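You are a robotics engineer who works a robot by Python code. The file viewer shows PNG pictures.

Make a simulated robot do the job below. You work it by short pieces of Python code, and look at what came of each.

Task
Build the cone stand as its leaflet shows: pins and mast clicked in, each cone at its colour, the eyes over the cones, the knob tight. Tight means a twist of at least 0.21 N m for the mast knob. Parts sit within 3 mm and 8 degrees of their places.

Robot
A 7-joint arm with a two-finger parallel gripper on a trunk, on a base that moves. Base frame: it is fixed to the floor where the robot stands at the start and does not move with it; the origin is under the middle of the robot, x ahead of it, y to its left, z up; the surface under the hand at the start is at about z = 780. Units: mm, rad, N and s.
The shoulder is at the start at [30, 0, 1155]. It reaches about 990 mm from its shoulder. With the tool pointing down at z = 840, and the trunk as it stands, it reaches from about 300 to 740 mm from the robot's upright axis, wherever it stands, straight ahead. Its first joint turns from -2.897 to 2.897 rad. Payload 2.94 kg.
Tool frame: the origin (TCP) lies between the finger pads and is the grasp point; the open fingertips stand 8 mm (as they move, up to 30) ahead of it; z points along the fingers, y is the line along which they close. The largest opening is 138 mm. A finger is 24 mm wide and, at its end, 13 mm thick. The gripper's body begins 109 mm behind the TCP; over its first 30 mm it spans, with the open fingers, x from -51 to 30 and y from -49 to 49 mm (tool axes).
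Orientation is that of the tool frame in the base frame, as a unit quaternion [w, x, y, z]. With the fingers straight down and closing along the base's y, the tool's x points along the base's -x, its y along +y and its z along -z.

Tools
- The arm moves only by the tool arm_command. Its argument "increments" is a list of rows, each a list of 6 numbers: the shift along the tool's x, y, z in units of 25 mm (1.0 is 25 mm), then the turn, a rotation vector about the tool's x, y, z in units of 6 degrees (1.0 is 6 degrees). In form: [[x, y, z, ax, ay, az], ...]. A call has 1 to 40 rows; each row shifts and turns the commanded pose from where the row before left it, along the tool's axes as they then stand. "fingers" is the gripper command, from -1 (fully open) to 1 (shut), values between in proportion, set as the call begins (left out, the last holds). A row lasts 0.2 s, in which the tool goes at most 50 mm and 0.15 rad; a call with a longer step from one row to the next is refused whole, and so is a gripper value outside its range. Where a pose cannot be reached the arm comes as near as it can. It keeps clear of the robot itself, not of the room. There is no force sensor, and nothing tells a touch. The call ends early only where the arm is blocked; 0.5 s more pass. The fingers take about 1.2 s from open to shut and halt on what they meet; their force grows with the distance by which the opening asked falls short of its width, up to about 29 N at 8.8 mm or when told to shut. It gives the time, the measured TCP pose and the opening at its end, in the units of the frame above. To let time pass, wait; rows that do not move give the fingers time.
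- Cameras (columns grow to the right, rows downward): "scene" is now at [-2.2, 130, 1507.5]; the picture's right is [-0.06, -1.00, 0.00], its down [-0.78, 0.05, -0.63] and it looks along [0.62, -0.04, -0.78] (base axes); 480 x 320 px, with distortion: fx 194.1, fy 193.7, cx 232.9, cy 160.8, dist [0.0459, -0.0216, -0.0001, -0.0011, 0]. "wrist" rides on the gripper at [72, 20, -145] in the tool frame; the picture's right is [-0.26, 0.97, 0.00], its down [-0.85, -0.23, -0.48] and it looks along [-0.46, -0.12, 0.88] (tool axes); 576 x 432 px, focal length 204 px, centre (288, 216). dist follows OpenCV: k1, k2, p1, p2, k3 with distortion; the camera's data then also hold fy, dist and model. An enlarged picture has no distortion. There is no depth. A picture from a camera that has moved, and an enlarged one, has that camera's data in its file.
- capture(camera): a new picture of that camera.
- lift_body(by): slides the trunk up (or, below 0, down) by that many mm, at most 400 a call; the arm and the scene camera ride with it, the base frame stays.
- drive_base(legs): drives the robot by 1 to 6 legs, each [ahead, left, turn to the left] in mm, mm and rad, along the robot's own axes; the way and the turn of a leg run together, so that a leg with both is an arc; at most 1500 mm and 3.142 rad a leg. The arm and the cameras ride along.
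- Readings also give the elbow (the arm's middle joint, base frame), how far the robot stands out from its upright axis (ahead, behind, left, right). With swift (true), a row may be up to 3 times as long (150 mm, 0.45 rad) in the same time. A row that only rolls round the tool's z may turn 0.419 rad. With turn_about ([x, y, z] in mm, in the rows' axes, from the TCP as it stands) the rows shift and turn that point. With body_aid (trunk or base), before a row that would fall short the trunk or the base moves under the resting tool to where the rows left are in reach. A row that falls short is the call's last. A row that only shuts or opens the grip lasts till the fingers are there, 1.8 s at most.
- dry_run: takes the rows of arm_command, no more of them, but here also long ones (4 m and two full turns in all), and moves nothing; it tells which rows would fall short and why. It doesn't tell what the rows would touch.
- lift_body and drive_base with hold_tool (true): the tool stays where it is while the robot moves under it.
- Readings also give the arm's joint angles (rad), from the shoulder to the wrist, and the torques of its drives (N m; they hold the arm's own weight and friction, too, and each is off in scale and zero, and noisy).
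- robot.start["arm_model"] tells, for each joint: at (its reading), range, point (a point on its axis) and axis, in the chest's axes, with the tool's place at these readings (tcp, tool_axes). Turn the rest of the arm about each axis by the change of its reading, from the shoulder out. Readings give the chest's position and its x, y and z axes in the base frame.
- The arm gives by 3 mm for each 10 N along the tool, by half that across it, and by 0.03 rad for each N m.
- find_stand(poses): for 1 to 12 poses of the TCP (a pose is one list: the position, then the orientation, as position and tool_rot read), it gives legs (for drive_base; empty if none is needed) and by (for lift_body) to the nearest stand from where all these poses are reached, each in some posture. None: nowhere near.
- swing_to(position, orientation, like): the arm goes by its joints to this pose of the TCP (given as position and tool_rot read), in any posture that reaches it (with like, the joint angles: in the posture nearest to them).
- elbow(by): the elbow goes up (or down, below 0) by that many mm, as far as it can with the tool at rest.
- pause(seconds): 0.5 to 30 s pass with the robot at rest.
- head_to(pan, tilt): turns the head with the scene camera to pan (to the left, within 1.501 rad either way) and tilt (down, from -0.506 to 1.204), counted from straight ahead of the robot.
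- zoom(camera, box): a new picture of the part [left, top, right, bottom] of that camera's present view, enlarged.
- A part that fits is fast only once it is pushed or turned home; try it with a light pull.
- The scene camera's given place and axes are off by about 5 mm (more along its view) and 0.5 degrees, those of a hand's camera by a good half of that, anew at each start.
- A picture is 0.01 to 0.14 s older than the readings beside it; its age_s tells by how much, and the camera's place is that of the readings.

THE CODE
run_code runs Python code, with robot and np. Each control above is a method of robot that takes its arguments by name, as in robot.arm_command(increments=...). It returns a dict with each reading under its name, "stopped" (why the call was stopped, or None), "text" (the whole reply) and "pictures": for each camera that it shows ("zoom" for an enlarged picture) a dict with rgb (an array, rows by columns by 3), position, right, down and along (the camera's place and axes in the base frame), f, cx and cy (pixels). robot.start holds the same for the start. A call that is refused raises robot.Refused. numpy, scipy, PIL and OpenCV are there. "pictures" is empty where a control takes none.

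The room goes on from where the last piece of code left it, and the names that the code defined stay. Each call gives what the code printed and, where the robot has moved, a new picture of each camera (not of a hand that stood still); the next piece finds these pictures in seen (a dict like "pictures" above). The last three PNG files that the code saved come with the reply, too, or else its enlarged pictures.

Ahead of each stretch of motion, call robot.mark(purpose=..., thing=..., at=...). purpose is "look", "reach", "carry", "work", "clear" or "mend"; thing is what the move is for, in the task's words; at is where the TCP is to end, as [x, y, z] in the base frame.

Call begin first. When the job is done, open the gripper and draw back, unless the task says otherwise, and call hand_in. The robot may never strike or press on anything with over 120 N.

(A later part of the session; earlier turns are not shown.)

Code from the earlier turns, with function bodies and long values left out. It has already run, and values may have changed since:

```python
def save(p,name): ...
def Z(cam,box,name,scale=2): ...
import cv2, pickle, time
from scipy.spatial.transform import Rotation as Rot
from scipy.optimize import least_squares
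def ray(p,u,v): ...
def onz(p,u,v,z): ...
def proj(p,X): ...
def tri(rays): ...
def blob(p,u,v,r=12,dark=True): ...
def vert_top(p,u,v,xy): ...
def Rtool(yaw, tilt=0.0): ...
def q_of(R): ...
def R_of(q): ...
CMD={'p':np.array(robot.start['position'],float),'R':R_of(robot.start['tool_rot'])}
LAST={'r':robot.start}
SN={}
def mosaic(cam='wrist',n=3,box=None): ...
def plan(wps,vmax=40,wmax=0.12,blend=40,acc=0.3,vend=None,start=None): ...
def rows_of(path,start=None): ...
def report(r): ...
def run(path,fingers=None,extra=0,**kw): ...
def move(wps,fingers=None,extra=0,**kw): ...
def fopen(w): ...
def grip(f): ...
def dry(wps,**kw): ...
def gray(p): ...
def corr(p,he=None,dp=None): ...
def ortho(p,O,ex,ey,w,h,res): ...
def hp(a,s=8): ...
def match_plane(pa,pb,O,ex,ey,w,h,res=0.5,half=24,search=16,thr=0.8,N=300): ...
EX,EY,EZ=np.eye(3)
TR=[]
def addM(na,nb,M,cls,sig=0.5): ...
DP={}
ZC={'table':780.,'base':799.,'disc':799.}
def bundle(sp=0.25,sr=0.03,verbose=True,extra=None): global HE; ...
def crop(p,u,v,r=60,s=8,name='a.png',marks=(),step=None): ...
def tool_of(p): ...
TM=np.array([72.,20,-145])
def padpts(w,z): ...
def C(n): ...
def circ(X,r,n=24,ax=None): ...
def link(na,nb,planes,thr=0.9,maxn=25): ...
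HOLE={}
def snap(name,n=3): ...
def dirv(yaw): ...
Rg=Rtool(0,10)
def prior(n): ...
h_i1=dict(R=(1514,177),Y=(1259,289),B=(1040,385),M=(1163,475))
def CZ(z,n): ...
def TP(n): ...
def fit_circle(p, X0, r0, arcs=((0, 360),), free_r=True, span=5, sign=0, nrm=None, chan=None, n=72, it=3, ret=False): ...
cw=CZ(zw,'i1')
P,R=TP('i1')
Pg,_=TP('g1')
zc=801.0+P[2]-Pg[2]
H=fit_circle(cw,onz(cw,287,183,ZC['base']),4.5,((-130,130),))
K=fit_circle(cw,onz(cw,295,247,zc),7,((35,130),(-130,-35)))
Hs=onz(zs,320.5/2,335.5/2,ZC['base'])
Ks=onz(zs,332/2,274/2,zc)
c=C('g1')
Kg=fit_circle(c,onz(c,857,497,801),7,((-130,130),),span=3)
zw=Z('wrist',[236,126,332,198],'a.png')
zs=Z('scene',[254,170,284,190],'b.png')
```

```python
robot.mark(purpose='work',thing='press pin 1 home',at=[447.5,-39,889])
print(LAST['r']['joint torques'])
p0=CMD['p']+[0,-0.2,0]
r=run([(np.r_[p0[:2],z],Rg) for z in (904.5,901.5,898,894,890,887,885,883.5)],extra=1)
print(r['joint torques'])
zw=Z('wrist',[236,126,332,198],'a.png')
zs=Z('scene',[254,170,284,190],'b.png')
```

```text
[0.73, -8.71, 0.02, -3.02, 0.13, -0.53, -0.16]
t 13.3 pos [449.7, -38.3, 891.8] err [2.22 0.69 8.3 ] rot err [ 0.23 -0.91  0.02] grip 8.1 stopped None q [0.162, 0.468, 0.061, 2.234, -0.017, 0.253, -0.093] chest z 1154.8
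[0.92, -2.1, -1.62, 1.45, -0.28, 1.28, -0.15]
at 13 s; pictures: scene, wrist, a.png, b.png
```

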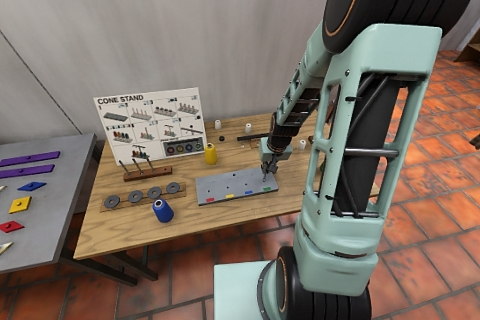

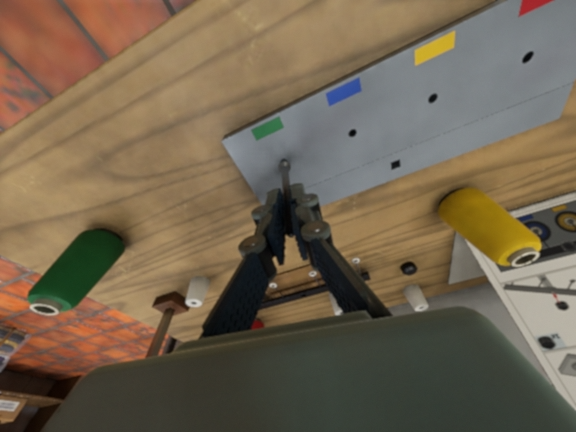

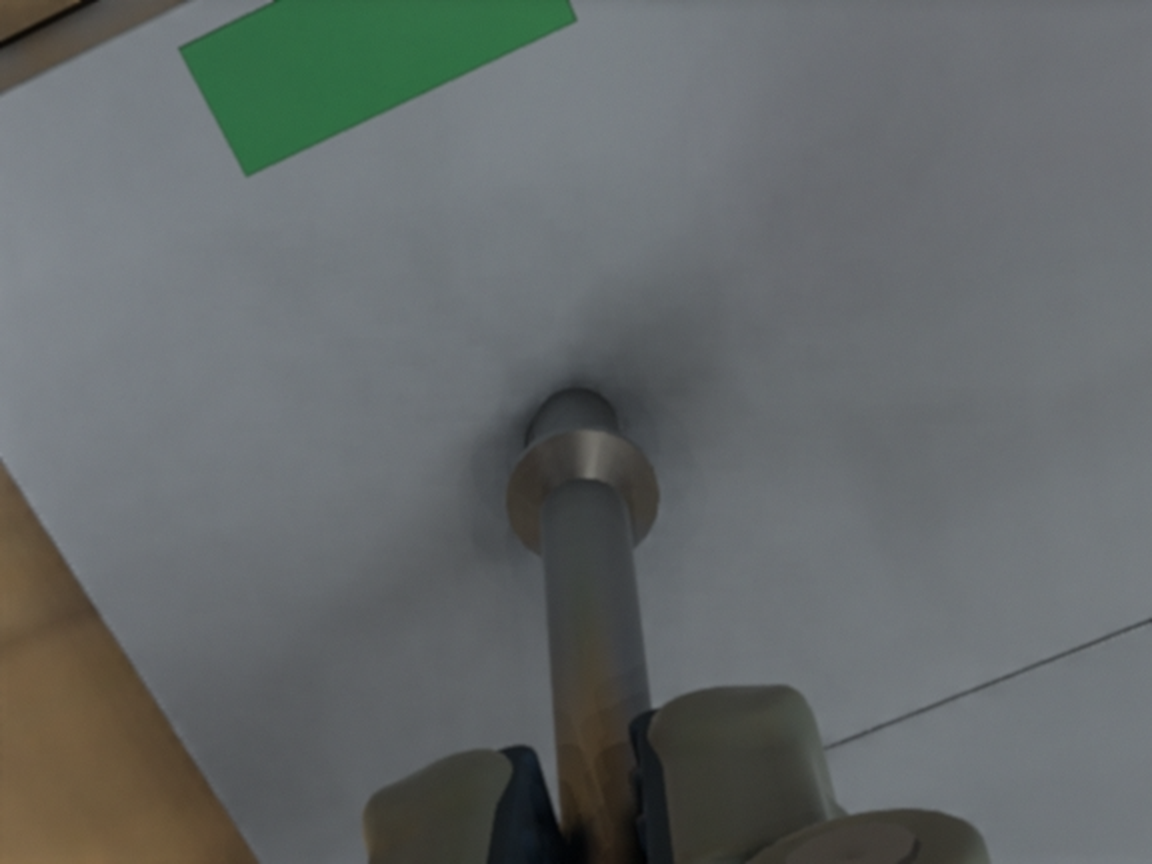

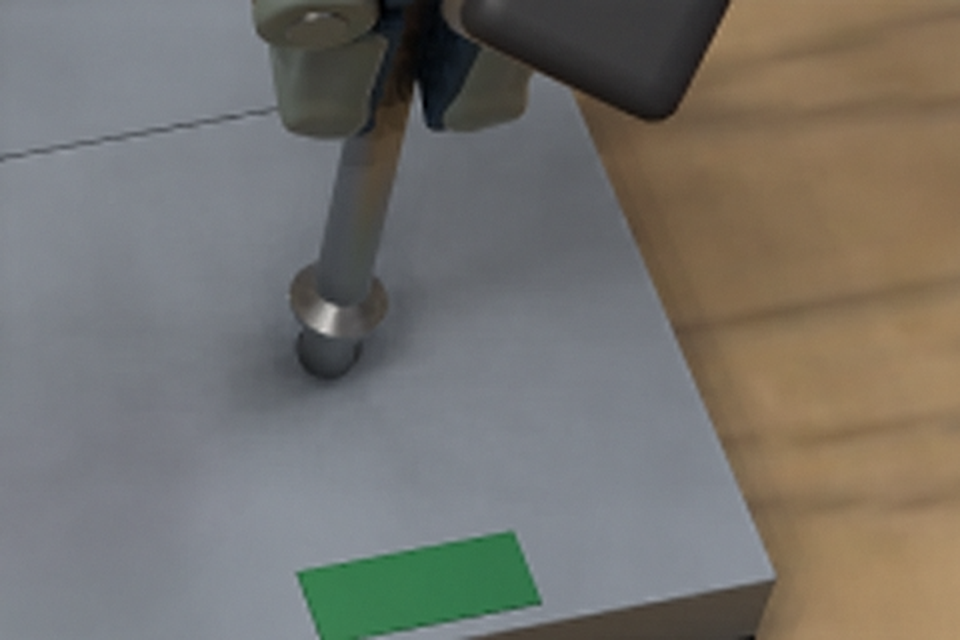

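```python
p=snap('i1c'); p['free']=False
for n in ('i1b','i1c'): prior(n)
for n,hs in [('i1b',dict(R=(1533,189),Y=(1270,303),B=(1045,401),M=(1170,491))),('i1c',dict(R=(1583,171),Y=(1298,295),B=(1057,398),M=(1188,495)))]:
    for t in TR:
        if t['name'] and t['name'][0]=='h' and t['name'][1] in hs: t['obs'].append((n,*blob(SN[n],*hs[t['name'][1]],26)[:2],0.3))
    link('i1',n,['table','base'])
bundle(0.45,0.05)
cw=CZ(zw,'i1c')
for z in (808,810,812,814,816):
    K=fit_circle(cw,onz(cw,291.5,248,z),7,((35,130),(-130,-35))); 
    print(z,K,K[0]-HOLE['G'],'scene',onz(zs,338.5/2,300/2,z)-onz(zs,329/2,349/2,ZC['base']))
crop(cw,290,225,90,6,'a.png',[proj(cw,circ(HOLE['G'],4.4,60))])
# collars of the pins still in the rack, from several views
for z in (801,803,805):
    print(z,[fit_circle(C(n),onz(C(n),*u,z),7,((-130,130),),span=3) for n,u in [('g1',(1093,555)),('h1',(1028,491)),('start',(1699,430))]])
crop(C('g1'),1150,570,110,5,'b.png')
```

```text
i1 i1b [('table', 25, array([1.62, 0.05, 0.  ])), ('base', 19, array([0.45, 0.14, 0.  ]))]
i1 i1c [('table', 25, array([-1.38,  0.2 ,  0.  ])), ('base', 13, array([-0.81,  0.5 ,  0.  ]))]
HE [-1.01 -2.36  0.45 -0.15  0.17  0.28] +- [1.84 1.34 1.3  0.07 0.11 0.14] {'table': np.float64(780.9725229599389), 'base': np.float64(799.9208195879053), 'disc': np.float64(800.3185744233257)} rms 0.4276135849972671 n 302
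   g1 [-0.03 -0.15 -0.35  0.04 -0.06 -0.  ]
   h1 [ 0.    0.1   0.3   0.    0.05 -0.03]
   i1 [ 0.18  0.19 -0.01 -0.01 -0.09 -0.07]
   i1b [-0.35  0.01  0.01 -0.02  0.06  0.06]
   i1c [ 0.61 -0.51  0.67  0.01  0.01  0.03]
   start [-0.52  0.35 -0.55 -0.01  0.04  0.  ]
   cornerBL [483.81 258.65 799.93]
   d1 [441.03 348.38 800.32]
   d2 [423.93 421.21 800.32]
   hR [414.36 199.12 799.97]
   hY [425.75 119.98 799.94]
   hB [437.13  40.83 799.93]
   hM [488.71  88.64 799.91]
808 (array([450.56, -38.32, 808.  ]), 7.14, 0.047) [1.7  0.08 7.79] scene [ 3.01 -0.85  8.08]
810 (array([449.61, -38.14, 810.  ]), 7.07, 0.047) [0.75 0.25 9.79] scene [ 1.72 -0.38 10.08]
812 (array([448.66, -37.97, 812.  ]), 7.0, 0.037) [-0.2   0.42 11.79] scene [ 0.43  0.09 12.08]
814 (array([447.72, -37.79, 814.  ]), 6.94, 0.041) [-1.13  0.61 13.79] scene [-0.86  0.56 14.08]
816 (array([446.78, -37.62, 816.  ]), 6.86, 0.041) [-2.08  0.78 15.79] scene [-2.14  1.03 16.08]
a.png origin 200 157 scale 6
801 [(array([526.1 , 493.47, 801.  ]), 6.99, 0.097), (array([525.57, 492.61, 801.  ]), 7.06, 0.116), (array([526.77, 495.38, 801.  ]), 6.89, 0.124)]
803 [(array([525.41, 492.13, 803.  ]), 6.93, 0.096), (array([525.01, 491.68, 803.  ]), 7.05, 0.119), (array([525.75, 492.9 , 803.  ]), 6.86, 0.123)]
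805 [(array([524.72, 490.79, 805.  ]), 6.86, 0.079), (array([524.44, 490.7 , 805.  ]), 6.97, 0.116), (array([524.76, 490.47, 805.  ]), 6.83, 0.129)]
b.png origin 1040 487 scale 5
at 13 s; pictures: a.png, b.png
```

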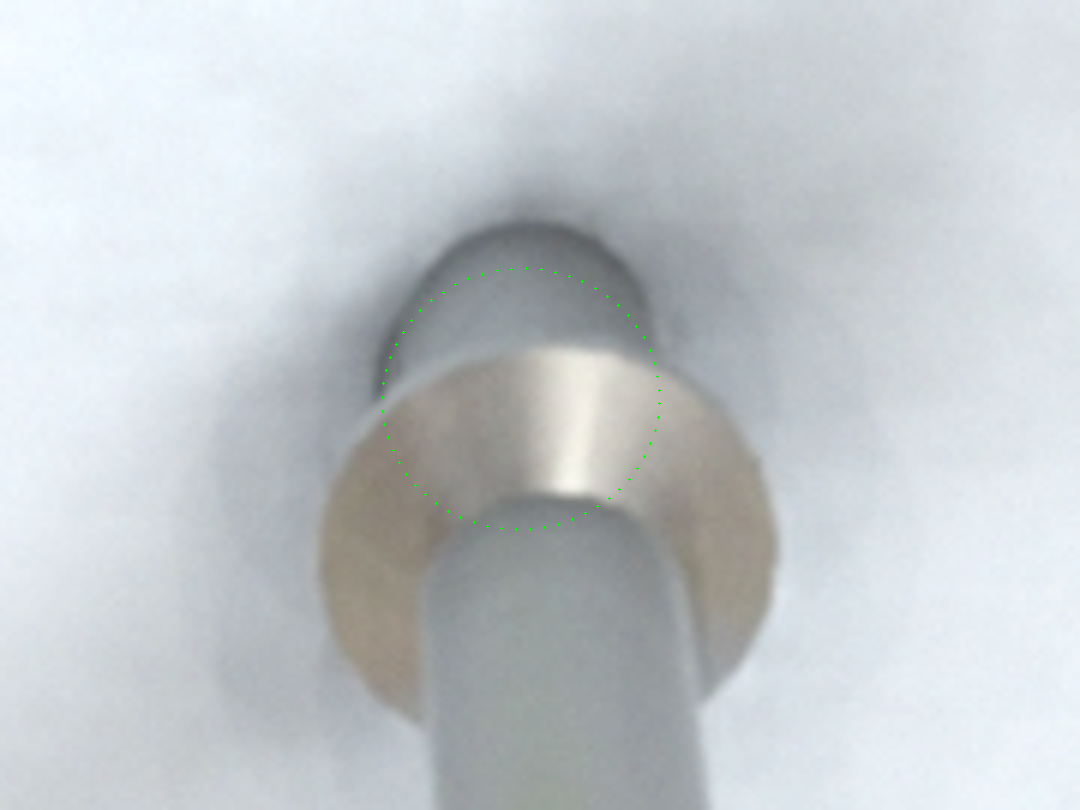

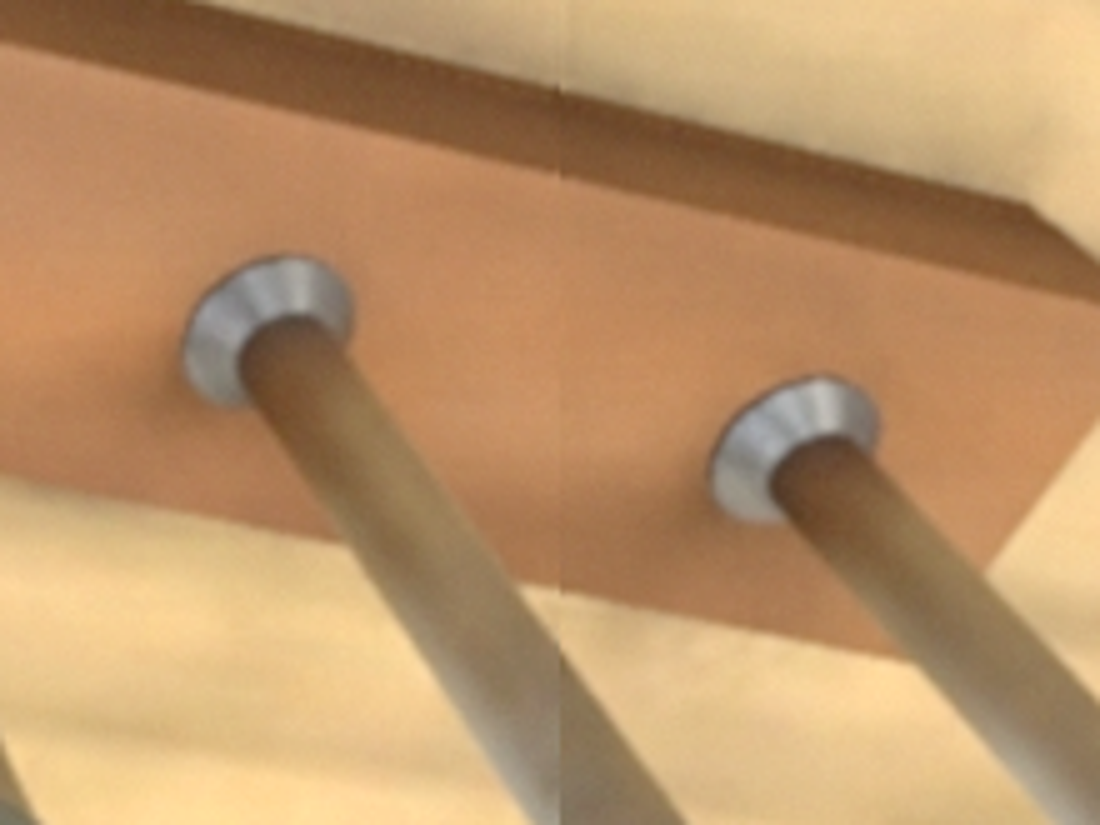

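```python
P,R=TP('i1c'); K=fit_circle(cw,onz(cw,291.5,248,815),7,((35,130),(-130,-35)))[0]
kt=R.inv().apply(K-P); print(P,K,kt, 'foot end',vert_top(cw,288,194,K-[4,-0.7,0]))
pred=CMD['p']+[0.1,-0.3,0]+Rg.apply(kt); print('collar at commanded pose',pred,'hole',HOLE['G'])
d=HOLE['G']-pred; print(d)
robot.mark(purpose='mend',thing='pin 1 onto the green hole',at=[CMD['p'][0]+d[0],CMD['p'][1]+d[1],894.5])
p0=CMD['p'].copy(); p1=p0+[d[0],d[1],0]
r=run([(np.r_[p0[:2],888],Rg),(np.r_[p0[:2],893],Rg),(np.r_[(p0[:2]+p1[:2])/2,894.5],Rg),(np.r_[p1[:2],894.5],Rg)])
zw=Z('wrist',[236,126,332,198],'a.png')
zs=Z('scene',[254,170,284,190],'b.png')
p=snap('i1d')
```

```text
[450.15 -39.06 891.96] [447.27 -37.7  815.  ] [17.09  1.11 75.1 ] foot end (array([443.34, -36.59, 799.9 ]), np.float64(0.41560191966957133))
collar at commanded pose [443.79 -38.18 806.57] hole [448.86 -38.4  800.21]
[ 5.06 -0.21 -6.36]
t 14.4 pos [451.9, -39.9, 893.3] err [-0.65 -0.7  -1.2 ] rot err [0.   0.02 0.  ] grip 8.1 stopped None q [0.154, 0.468, 0.052, 2.218, -0.021, 0.286, -0.087] chest z 1153.9
at 14 s; pictures: scene, wrist, a.png, b.png
```

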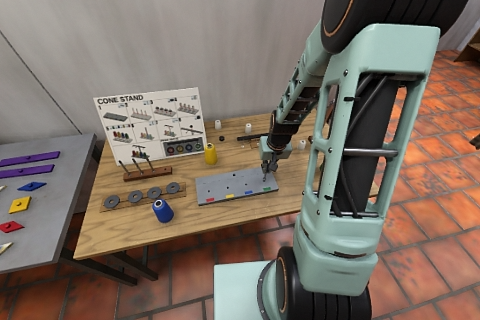

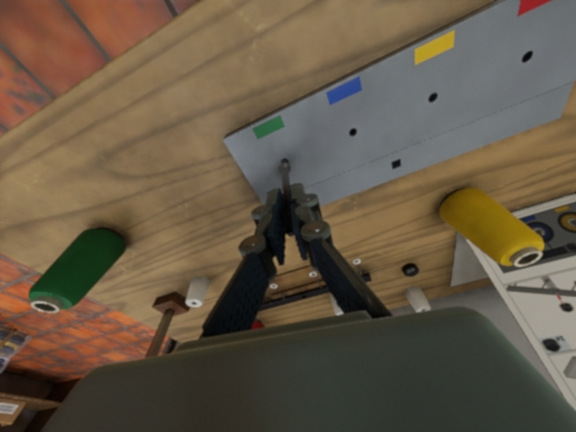

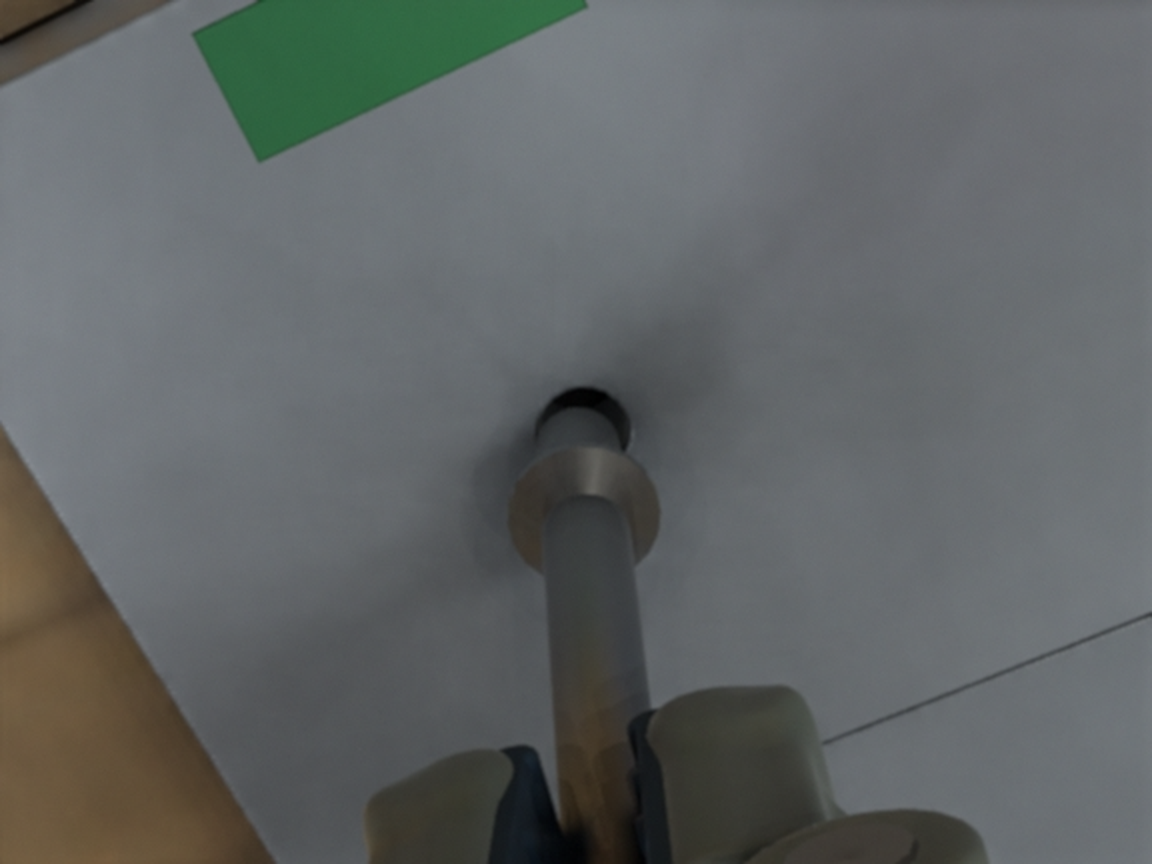

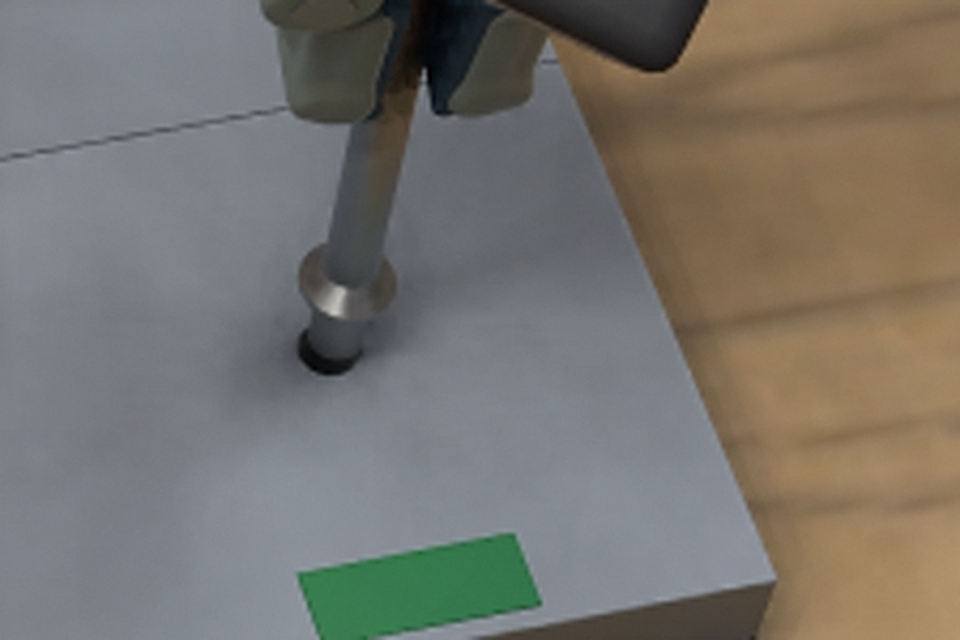

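```python
def locate(n,hs,ref='i1',planes=('table','base'),verbose=False):
    prior(n); c=C(n)
    for t in TR:
        if t['name'] and t['name'][0]=='h' and t['name'][1] in hs:
            u=proj(c,t['X']); t['obs'].append((n,*blob(SN[n],*u,26)[:2],0.3))
    link(ref,n,planes,maxn=12); bundle(0.45,0.05,verbose=verbose)
locate('i1d','RYBM')
cw=CZ(zw,'i1d'); P,R=TP('i1d'); print(P)
H=fit_circle(cw,onz(cw,292,217,ZC['base']),4.4,((-85,85),),free_r=False,span=3,sign=1); print('hole',H)
Hs=fit_circle(zs,onz(zs,329/2,349/2,ZC['base']),4.4,((-85,85),),free_r=False,span=3,sign=1); print('hole scene',Hs)
for z in (814,815,816,817,818,819):
    K=fit_circle(cw,onz(cw,292.5,257,z),7,((35,130),(-130,-35))); Ks=fit_circle(zs,onz(zs,347.5/2,281/2,z),7,((35,130),(-130,-35)),span=3)
    print(z,K[1:],K[0]-H[0],'scene',Ks[1:],Ks[0]-Hs[0])
for z in (800,801,802,803):
    F=fit_circle(cw,onz(cw,289,224,z),4,((-70,70),),free_r=False,span=3,sign=-1); Fs=fit_circle(zs,onz(zs,334/2,337/2,z),4,((-70,70),),free_r=False,span=3,sign=-1)
    print(z,F[0]-H[0],F[2],Fs[0]-Hs[0],Fs[2])
crop(cw,290,225,90,6,'a.png',[proj(cw,circ(H[0],4.4,60)),proj(cw,circ(F[0],4,60))])
crop(C('i1d'),865,660,90,6,'b.png')
```

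```text
i1 i1d [('table', 12, array([0.59, 0.93, 0.  ])), ('base', 12, array([0.21, 0.09, 0.  ]))]
[451.92 -39.65 893.63]
hole (array([448.61, -38.31, 800.03]), 4.4, 0.04)
hole scene (array([443.86, -32.93, 800.03]), 4.4, 0.039)
814 (7.0, 0.034) [ 2.01 -1.04 13.97] scene (6.94, 0.039) [ 2.45 -1.34 13.97]
815 (6.98, 0.038) [ 1.53 -0.96 14.97] scene (6.93, 0.043) [ 1.79 -1.09 14.97]
816 (6.95, 0.037) [ 1.06 -0.86 15.97] scene (6.91, 0.039) [ 1.14 -0.86 15.97]
817 (6.9, 0.038) [ 0.6  -0.77 16.97] scene (6.9, 0.04) [ 0.5  -0.61 16.97]
818 (6.88, 0.037) [ 0.14 -0.68 17.97] scene (6.89, 0.046) [-0.14 -0.38 17.97]
819 (6.84, 0.043) [-0.33 -0.59 18.97] scene (6.88, 0.043) [-0.78 -0.15 18.97]
800 [ 1.38 -0.95 -0.03] 0.024 [ 2.28 -1.33 -0.03] 0.054
801 [ 0.98 -0.86  0.97] 0.046 [ 1.65 -1.12  0.97] 0.052
802 [ 0.56 -0.79  1.97] 0.047 [ 1.03 -0.88  1.97] 0.046
803 [ 0.16 -0.71  2.97] 0.04 [ 0.4  -0.65  2.97] 0.058
a.png origin 200 157 scale 6
b.png origin 775 592 scale 6
at 14 s; pictures: a.png, b.png
```

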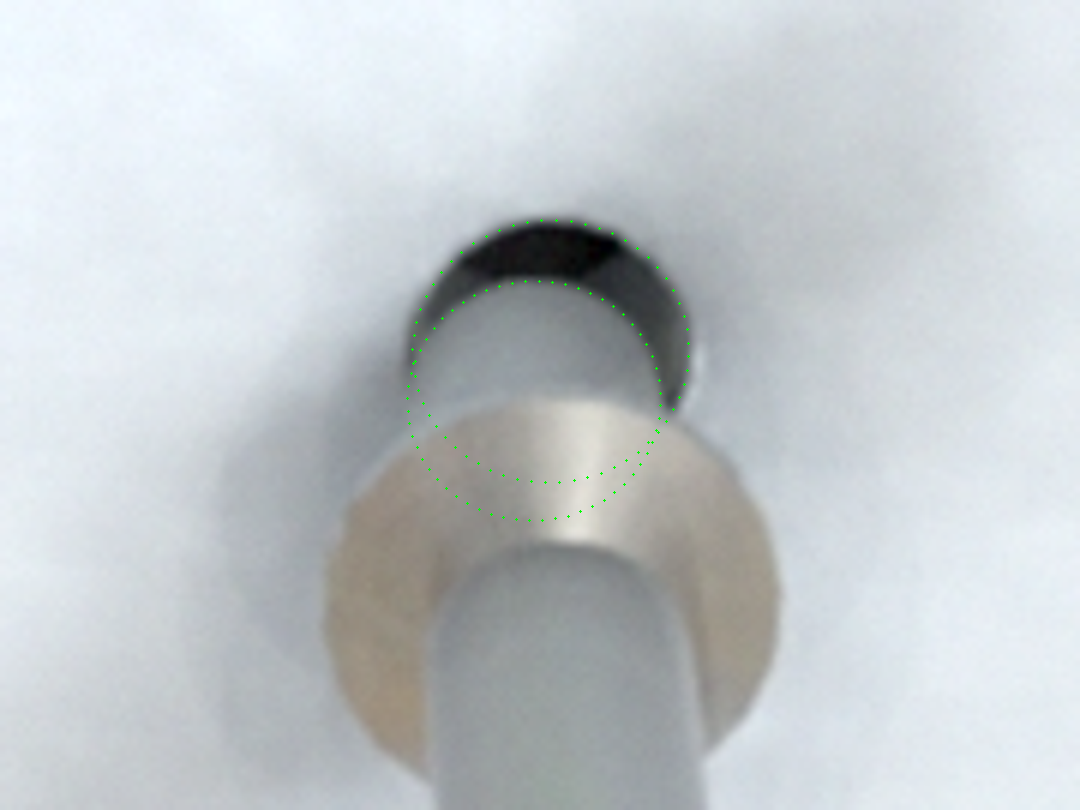

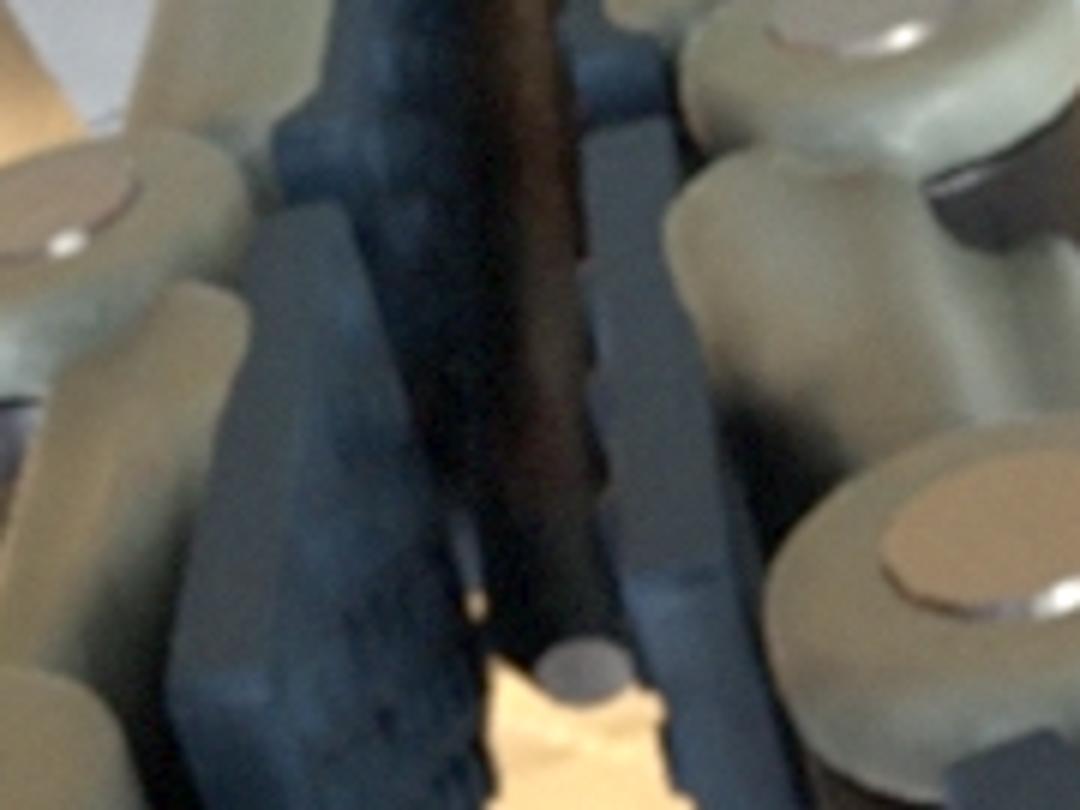

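```python
T=onz(C('i1d'),872.2,703.3,911.4); K=H[0]+[0.85,-0.8,16.4]; print('top',T,'tilt deg',np.degrees((T-K)[:2]/95))
robot.mark(purpose='work',thing='press pin 1 home',at=[451.8,-38.3,877])
print(LAST['r']['joint torques'])
p1=CMD['p']+[-0.7,0.85,0]
r=run([(np.r_[p1[:2],z],Rg) for z in (894.4,893.5,891.5,889,887,886)])
print(r['joint torques'])
zw=Z('wrist',[236,126,332,198],'a.png')
zs=Z('scene',[254,170,284,190],'b.png')
```

```text
top [457.43 -40.4  911.4 ] tilt deg [ 4.81 -0.78]
[0.83, -8.51, 0.3, -2.91, 0.22, -0.43, -0.17]
t 16.0 pos [452.1, -39.9, 888.3] err [ 0.25 -1.55  2.3 ] rot err [-0.11 -0.1  -0.01] grip 8.1 stopped None q [0.145, 0.482, 0.049, 2.22, -0.023, 0.265, -0.082] chest z 1154.0
[0.86, -7.38, 0.4, -2.31, 0.2, -0.31, -0.19]
at 16 s; pictures: scene, wrist, a.png, b.png
```

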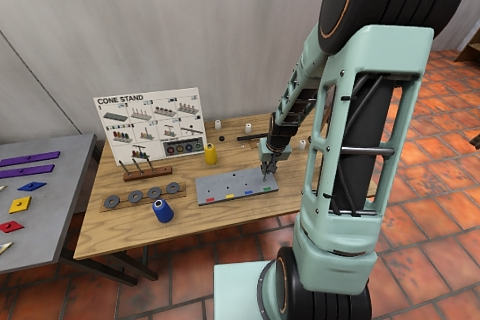

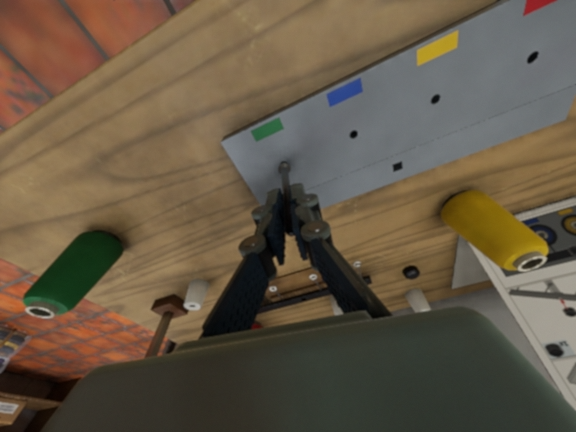

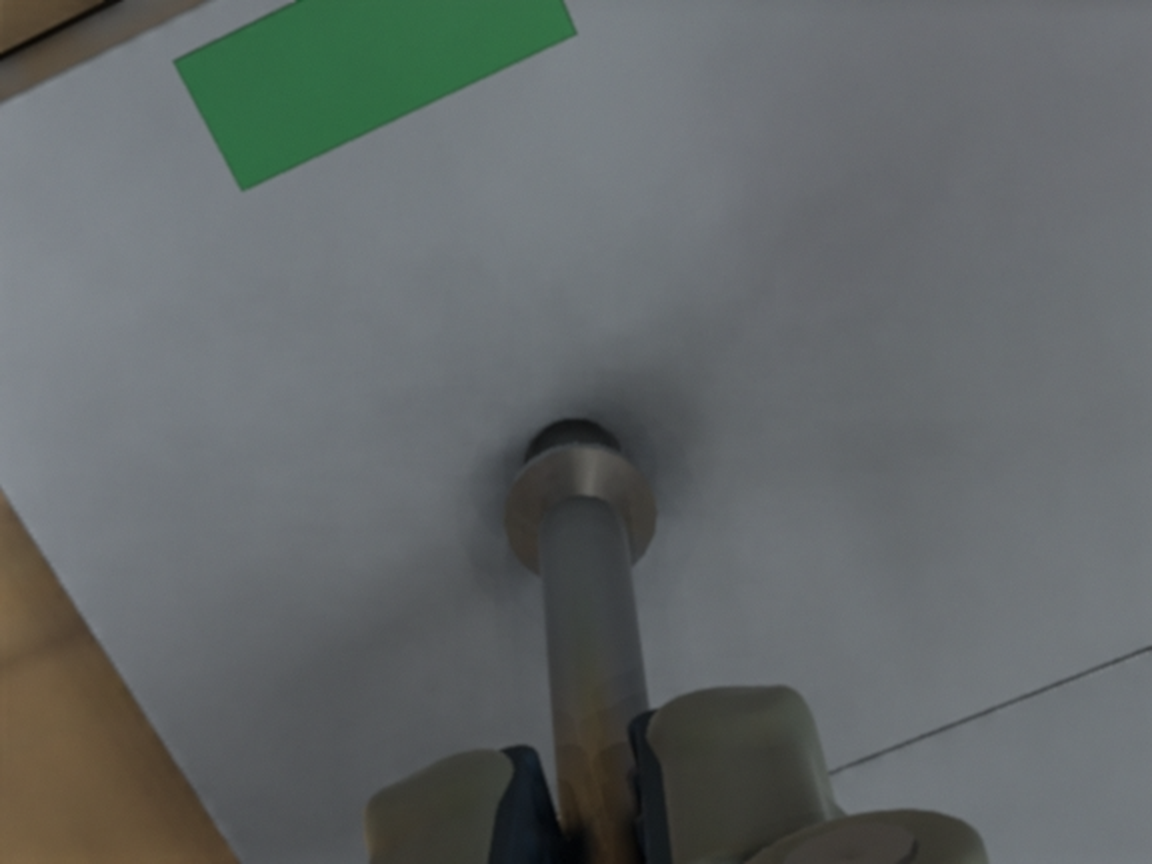

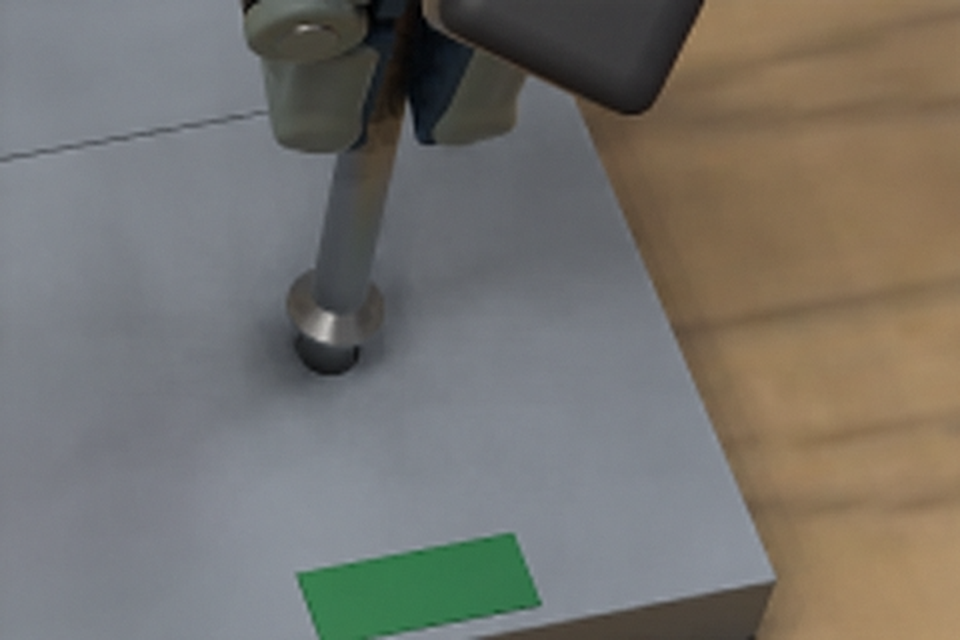

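```python
p=snap('i1e'); p['free']=False; locate('i1e','RYBM')
cw=CZ(zw,'i1e'); P,R=TP('i1e'); print(P)
c=C('g1')
for n,u,t in [('g1',(857,497),(872.4,670.4)),('g1',(1093,555),(1212,724)),('g1',(1198,578),(1356,749)),('h1',(837,443),(841,546.3))]:
    K=fit_circle(C(n),onz(C(n),*u,804.7),7,((-130,130),),span=3); print(K,vert_top(C(n),*t,K[0]))
H=fit_circle(cw,onz(cw,287.5,234,ZC['base']),4.4,((-60,60),),free_r=False,span=3,sign=1); print('hole',H,HOLE['G'])
for z in (809,810,811,812,813,814):
    K=fit_circle(cw,onz(cw,290,257,z),7,((35,130),(-130,-35))); Ks=fit_circle(zs,onz(zs,335.5/2,305/2,z),7,((35,130),(-130,-35)),span=3)
    print(z,K[1:],K[0]-H[0],'scene',Ks[1:],Ks[0]-Hs[0])
crop(C('i1e'),865,660,90,6,'b.png')
crop(C('g1'),1290,720,110,5,'a.png')
```

```text
i1 i1e [('table', 12, array([ 1.29, -1.55,  0.  ])), ('base', 12, array([ 0.85, -1.19,  0.  ]))]
[451.4  -38.91 887.82]
(array([538.54, 392.46, 804.7 ]), 6.99, 0.101) (array([538.58, 392.38, 903.17]), np.float64(0.09608949144412625))
(array([524.62, 491.04, 804.7 ]), 6.88, 0.094) (array([524.46, 491.13, 901.24]), np.float64(0.17980073762348867))
(array([517.42, 540.19, 804.7 ]), 6.86, 0.084) (array([517.2 , 540.27, 901.63]), np.float64(0.23619011754299965))
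(array([538.51, 392.62, 804.7 ]), 6.98, 0.111) (array([538.51, 392.63, 903.54]), np.float64(0.014637007110369861))
hole (array([448.68, -38.56, 799.87]), 4.4, 0.005) [448.86 -38.4  800.21]
809 (6.97, 0.054) [ 1.35 -0.07  9.13] scene (6.93, 0.087) [ 1.43 -0.08  8.97]
810 (6.94, 0.058) [ 0.87  0.03 10.13] scene (6.91, 0.083) [0.81 0.15 9.97]
811 (6.9, 0.059) [ 0.41  0.12 11.13] scene (6.91, 0.073) [ 0.15  0.41 10.97]
812 (6.87, 0.05) [-0.06  0.21 12.13] scene (6.91, 0.073) [-0.47  0.62 11.97]
813 (6.84, 0.057) [-0.52  0.31 13.13] scene (6.9, 0.084) [-1.1   0.85 12.97]
814 (6.81, 0.057) [-0.99  0.4  14.13] scene (6.89, 0.073) [-1.75  1.08 13.97]
b.png origin 775 592 scale 6
a.png origin 1180 637 scale 5
at 16 s; pictures: b.png, a.png
```

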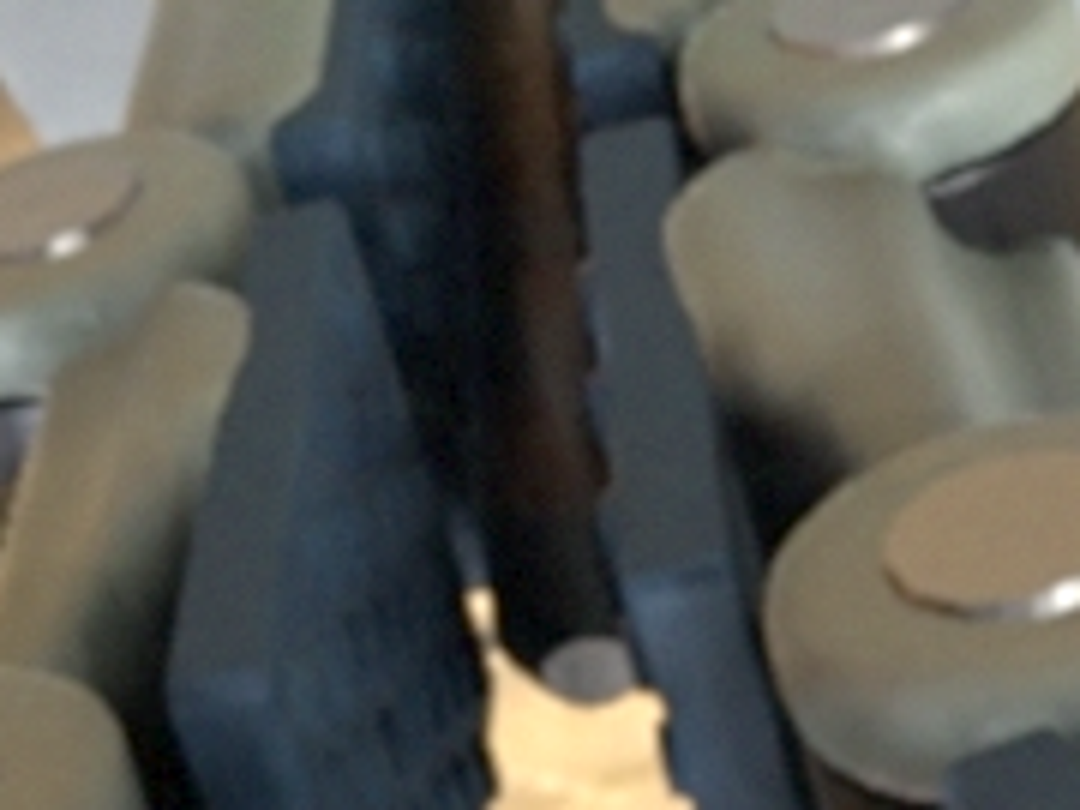

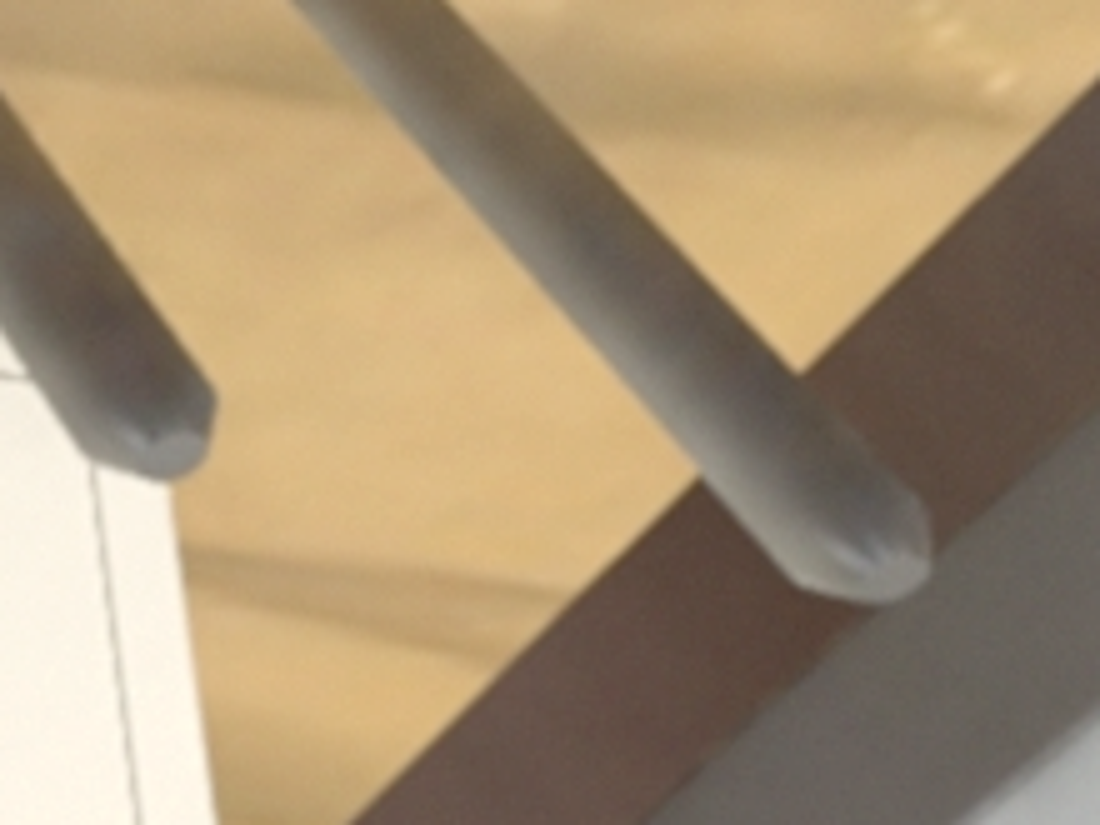

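```python
T=onz(C('i1e'),873.2,703.3,909.3); K=H[0]+[0.63,0.07,10.5]; tl=(T-K)/np.linalg.norm(T-K); print('top',T,'tilt deg',np.degrees(tl[:2]))
rv=np.cross(tl,EZ); Q=Rot.from_rotvec(rv); F0=H[0]+[0.1,0,-2]
Pn=F0+Q.apply(P-F0); Rn=Q*CMD['R']; print(P,'->',Pn)
Pn[:2]+=[0.1,0.3]
path=[(np.r_[(CMD['p'][:2]+Pn[:2])/2,886],Rot.from_rotvec(rv/2)*CMD['R']),(np.r_[Pn[:2],885],Rn)]+[(np.r_[Pn[:2],z],Rn) for z in (882.5,879.5,876.5,874,872,871)]
r=run(path,extra=1)
print(r['joint torques'])
zw=Z('wrist',[236,126,332,198],'a.png')
zs=Z('scene',[254,170,284,190],'b.png')
```

```text
top [453.52 -38.32 909.3 ] tilt deg [2.44 0.1 ]
[451.4  -38.91 887.82] -> [447.57 -39.06 887.85]
t 17.8 pos [448.6, -39.9, 878.1] err [ 0.93 -1.14  7.1 ] rot err [ 0.04 -0.42 -0.22] grip 8.1 stopped None q [0.171, 0.496, 0.066, 2.271, -0.016, 0.155, -0.098] chest z 1153.6
[0.68, -3.63, -0.17, -0.63, 0.08, -0.01, -0.16]
at 18 s; pictures: scene, wrist, a.png, b.png
```

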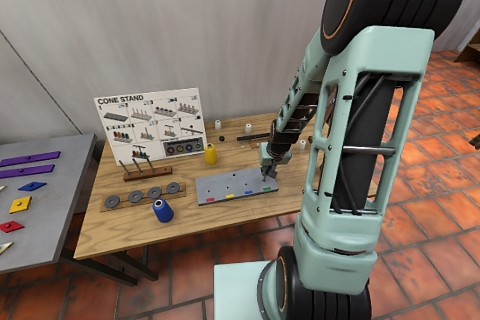

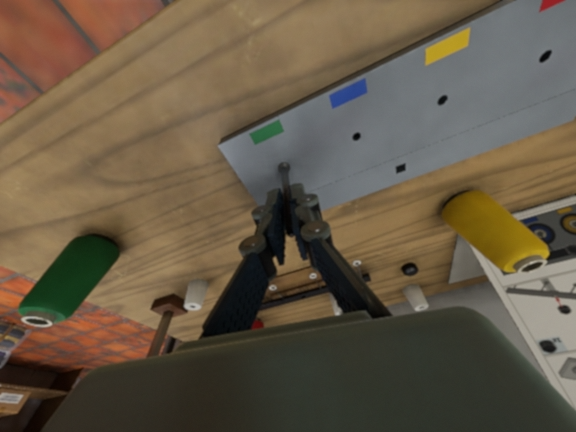

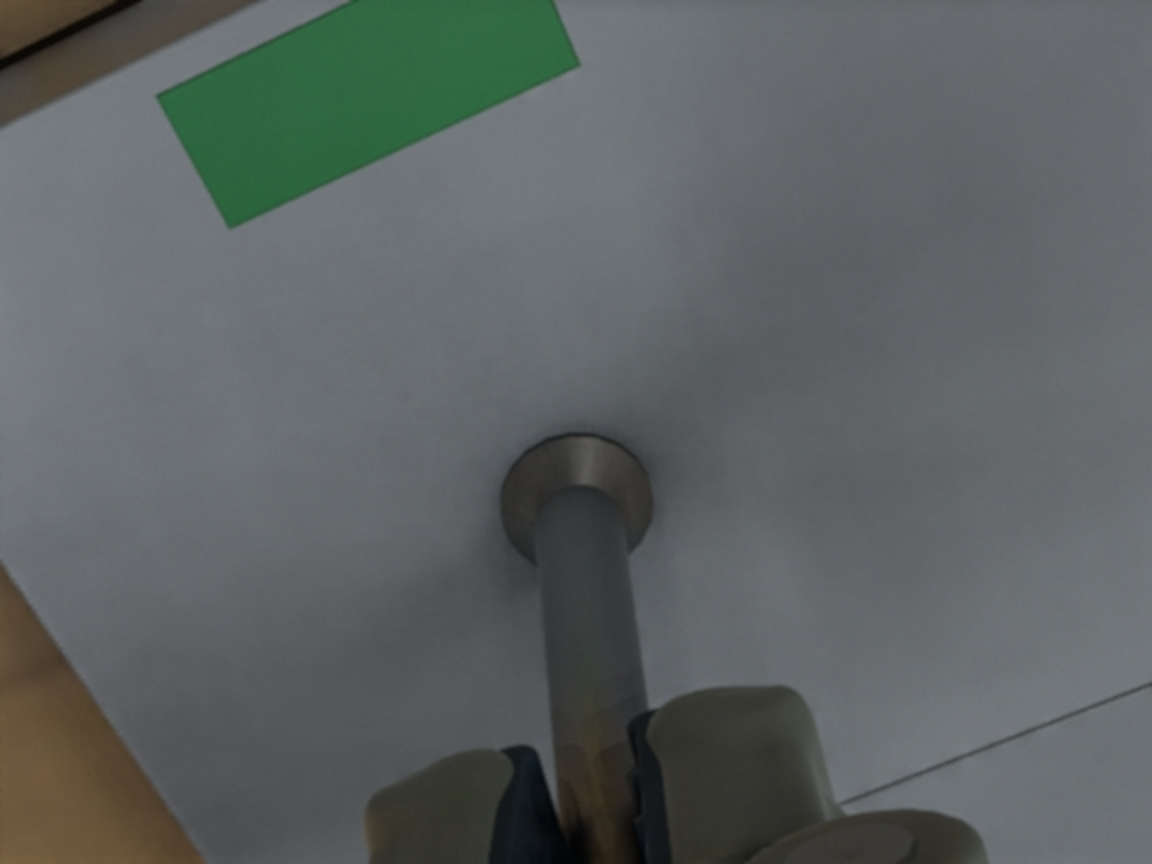

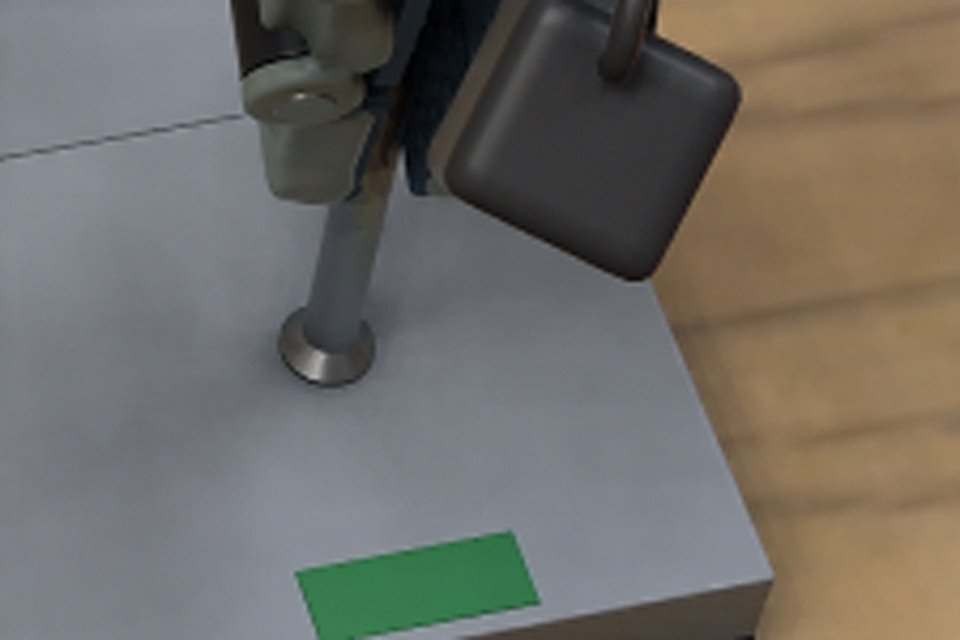

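```python
Ks=fit_circle(zs,onz(zs,327/2,346/2,800.7),7,((-130,130),),span=3); print('collar seated, scene',Ks,Ks[0]-Hs[0])
robot.mark(purpose='work',thing='light pull on pin 1',at=[447.7,-39,879])
p0=CMD['p'].copy()
r=run([(np.r_[p0[:2],z],CMD['R']) for z in (875,879,881.5)],extra=1)
print(r['joint torques'])
zs=Z('scene',[254,170,284,190],'b.png')
Ks2=fit_circle(zs,onz(zs,327/2,346/2,800.7),7,((-130,130),),span=4); print('collar pulled, scene',Ks2,Ks2[0]-Ks[0])
```

```text
collar seated, scene (array([443.8 , -32.79, 800.7 ]), 7.05, 0.079) [-0.06  0.14  0.67]
t 18.7 pos [448.5, -39.9, 878.1] err [ 0.83 -1.14 -3.4 ] rot err [ 0.03 -0.08 -0.1 ] grip 8.1 stopped None q [0.171, 0.49, 0.066, 2.271, -0.016, 0.166, -0.098] chest z 1154.6
[0.38, -9.38, 0.08, -3.15, 0.12, -0.69, -0.13]
collar pulled, scene (array([443.94, -32.89, 800.7 ]), 7.05, 0.102) [ 0.14 -0.1  -0.  ]
at 19 s; pictures: scene, wrist, b.png
```

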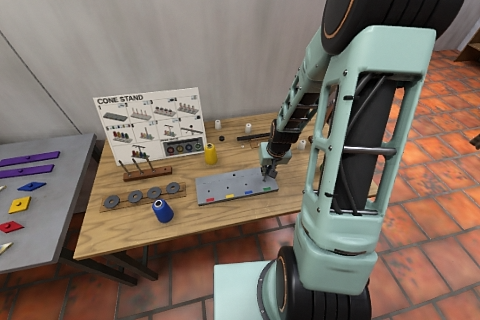

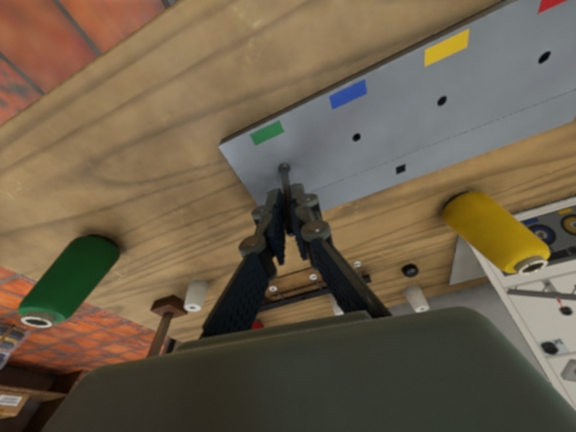

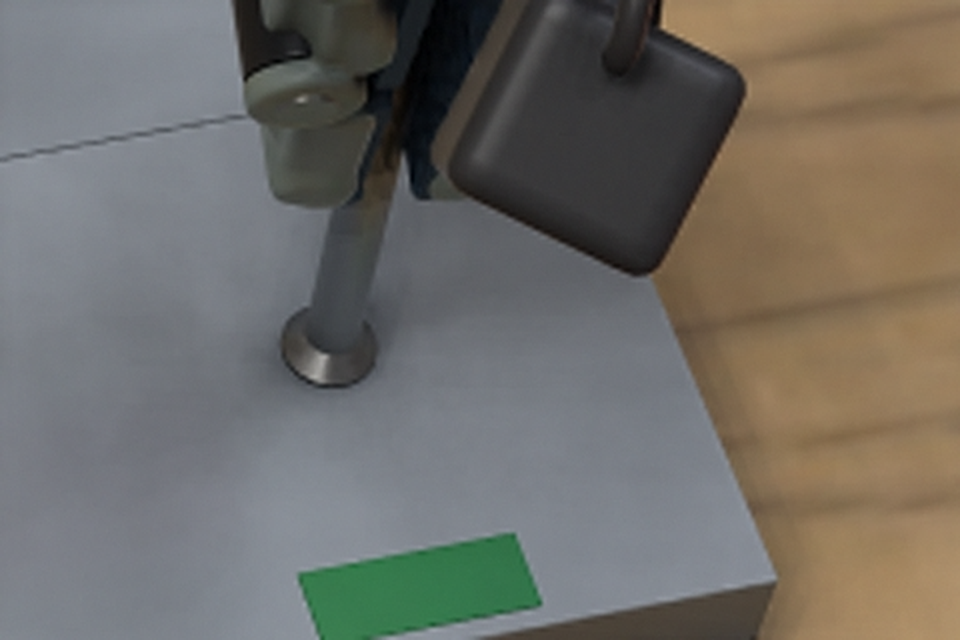

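```python
r=run([(np.array([448.8,-39.5,z]),CMD['R']) for z in (883,884.5)],extra=1)
print(r['joint torques'])
zs=Z('scene',[254,170,284,190],'b.png')
Ks2=fit_circle(zs,onz(zs,327/2,346/2,800.7),7,((-130,130),),span=4); print('collar pulled, scene',Ks2,Ks2[0]-Ks[0])
```

```text
t 19.5 pos [449.1, -38.9, 881.1] err [ 0.3  0.6 -3.4] rot err [ 0.26  0.26 -0.08] grip 8.1 stopped None q [0.171, 0.487, 0.066, 2.262, -0.016, 0.182, -0.098] chest z 1154.8
[0.63, -12.16, 0.29, -5.05, 0.17, -1.64, -0.14]
collar pulled, scene (array([444.33, -33.2 , 800.7 ]), 7.2, 0.305) [ 0.52 -0.4   0.  ]
at 20 s; pictures: scene, wrist, b.png
```

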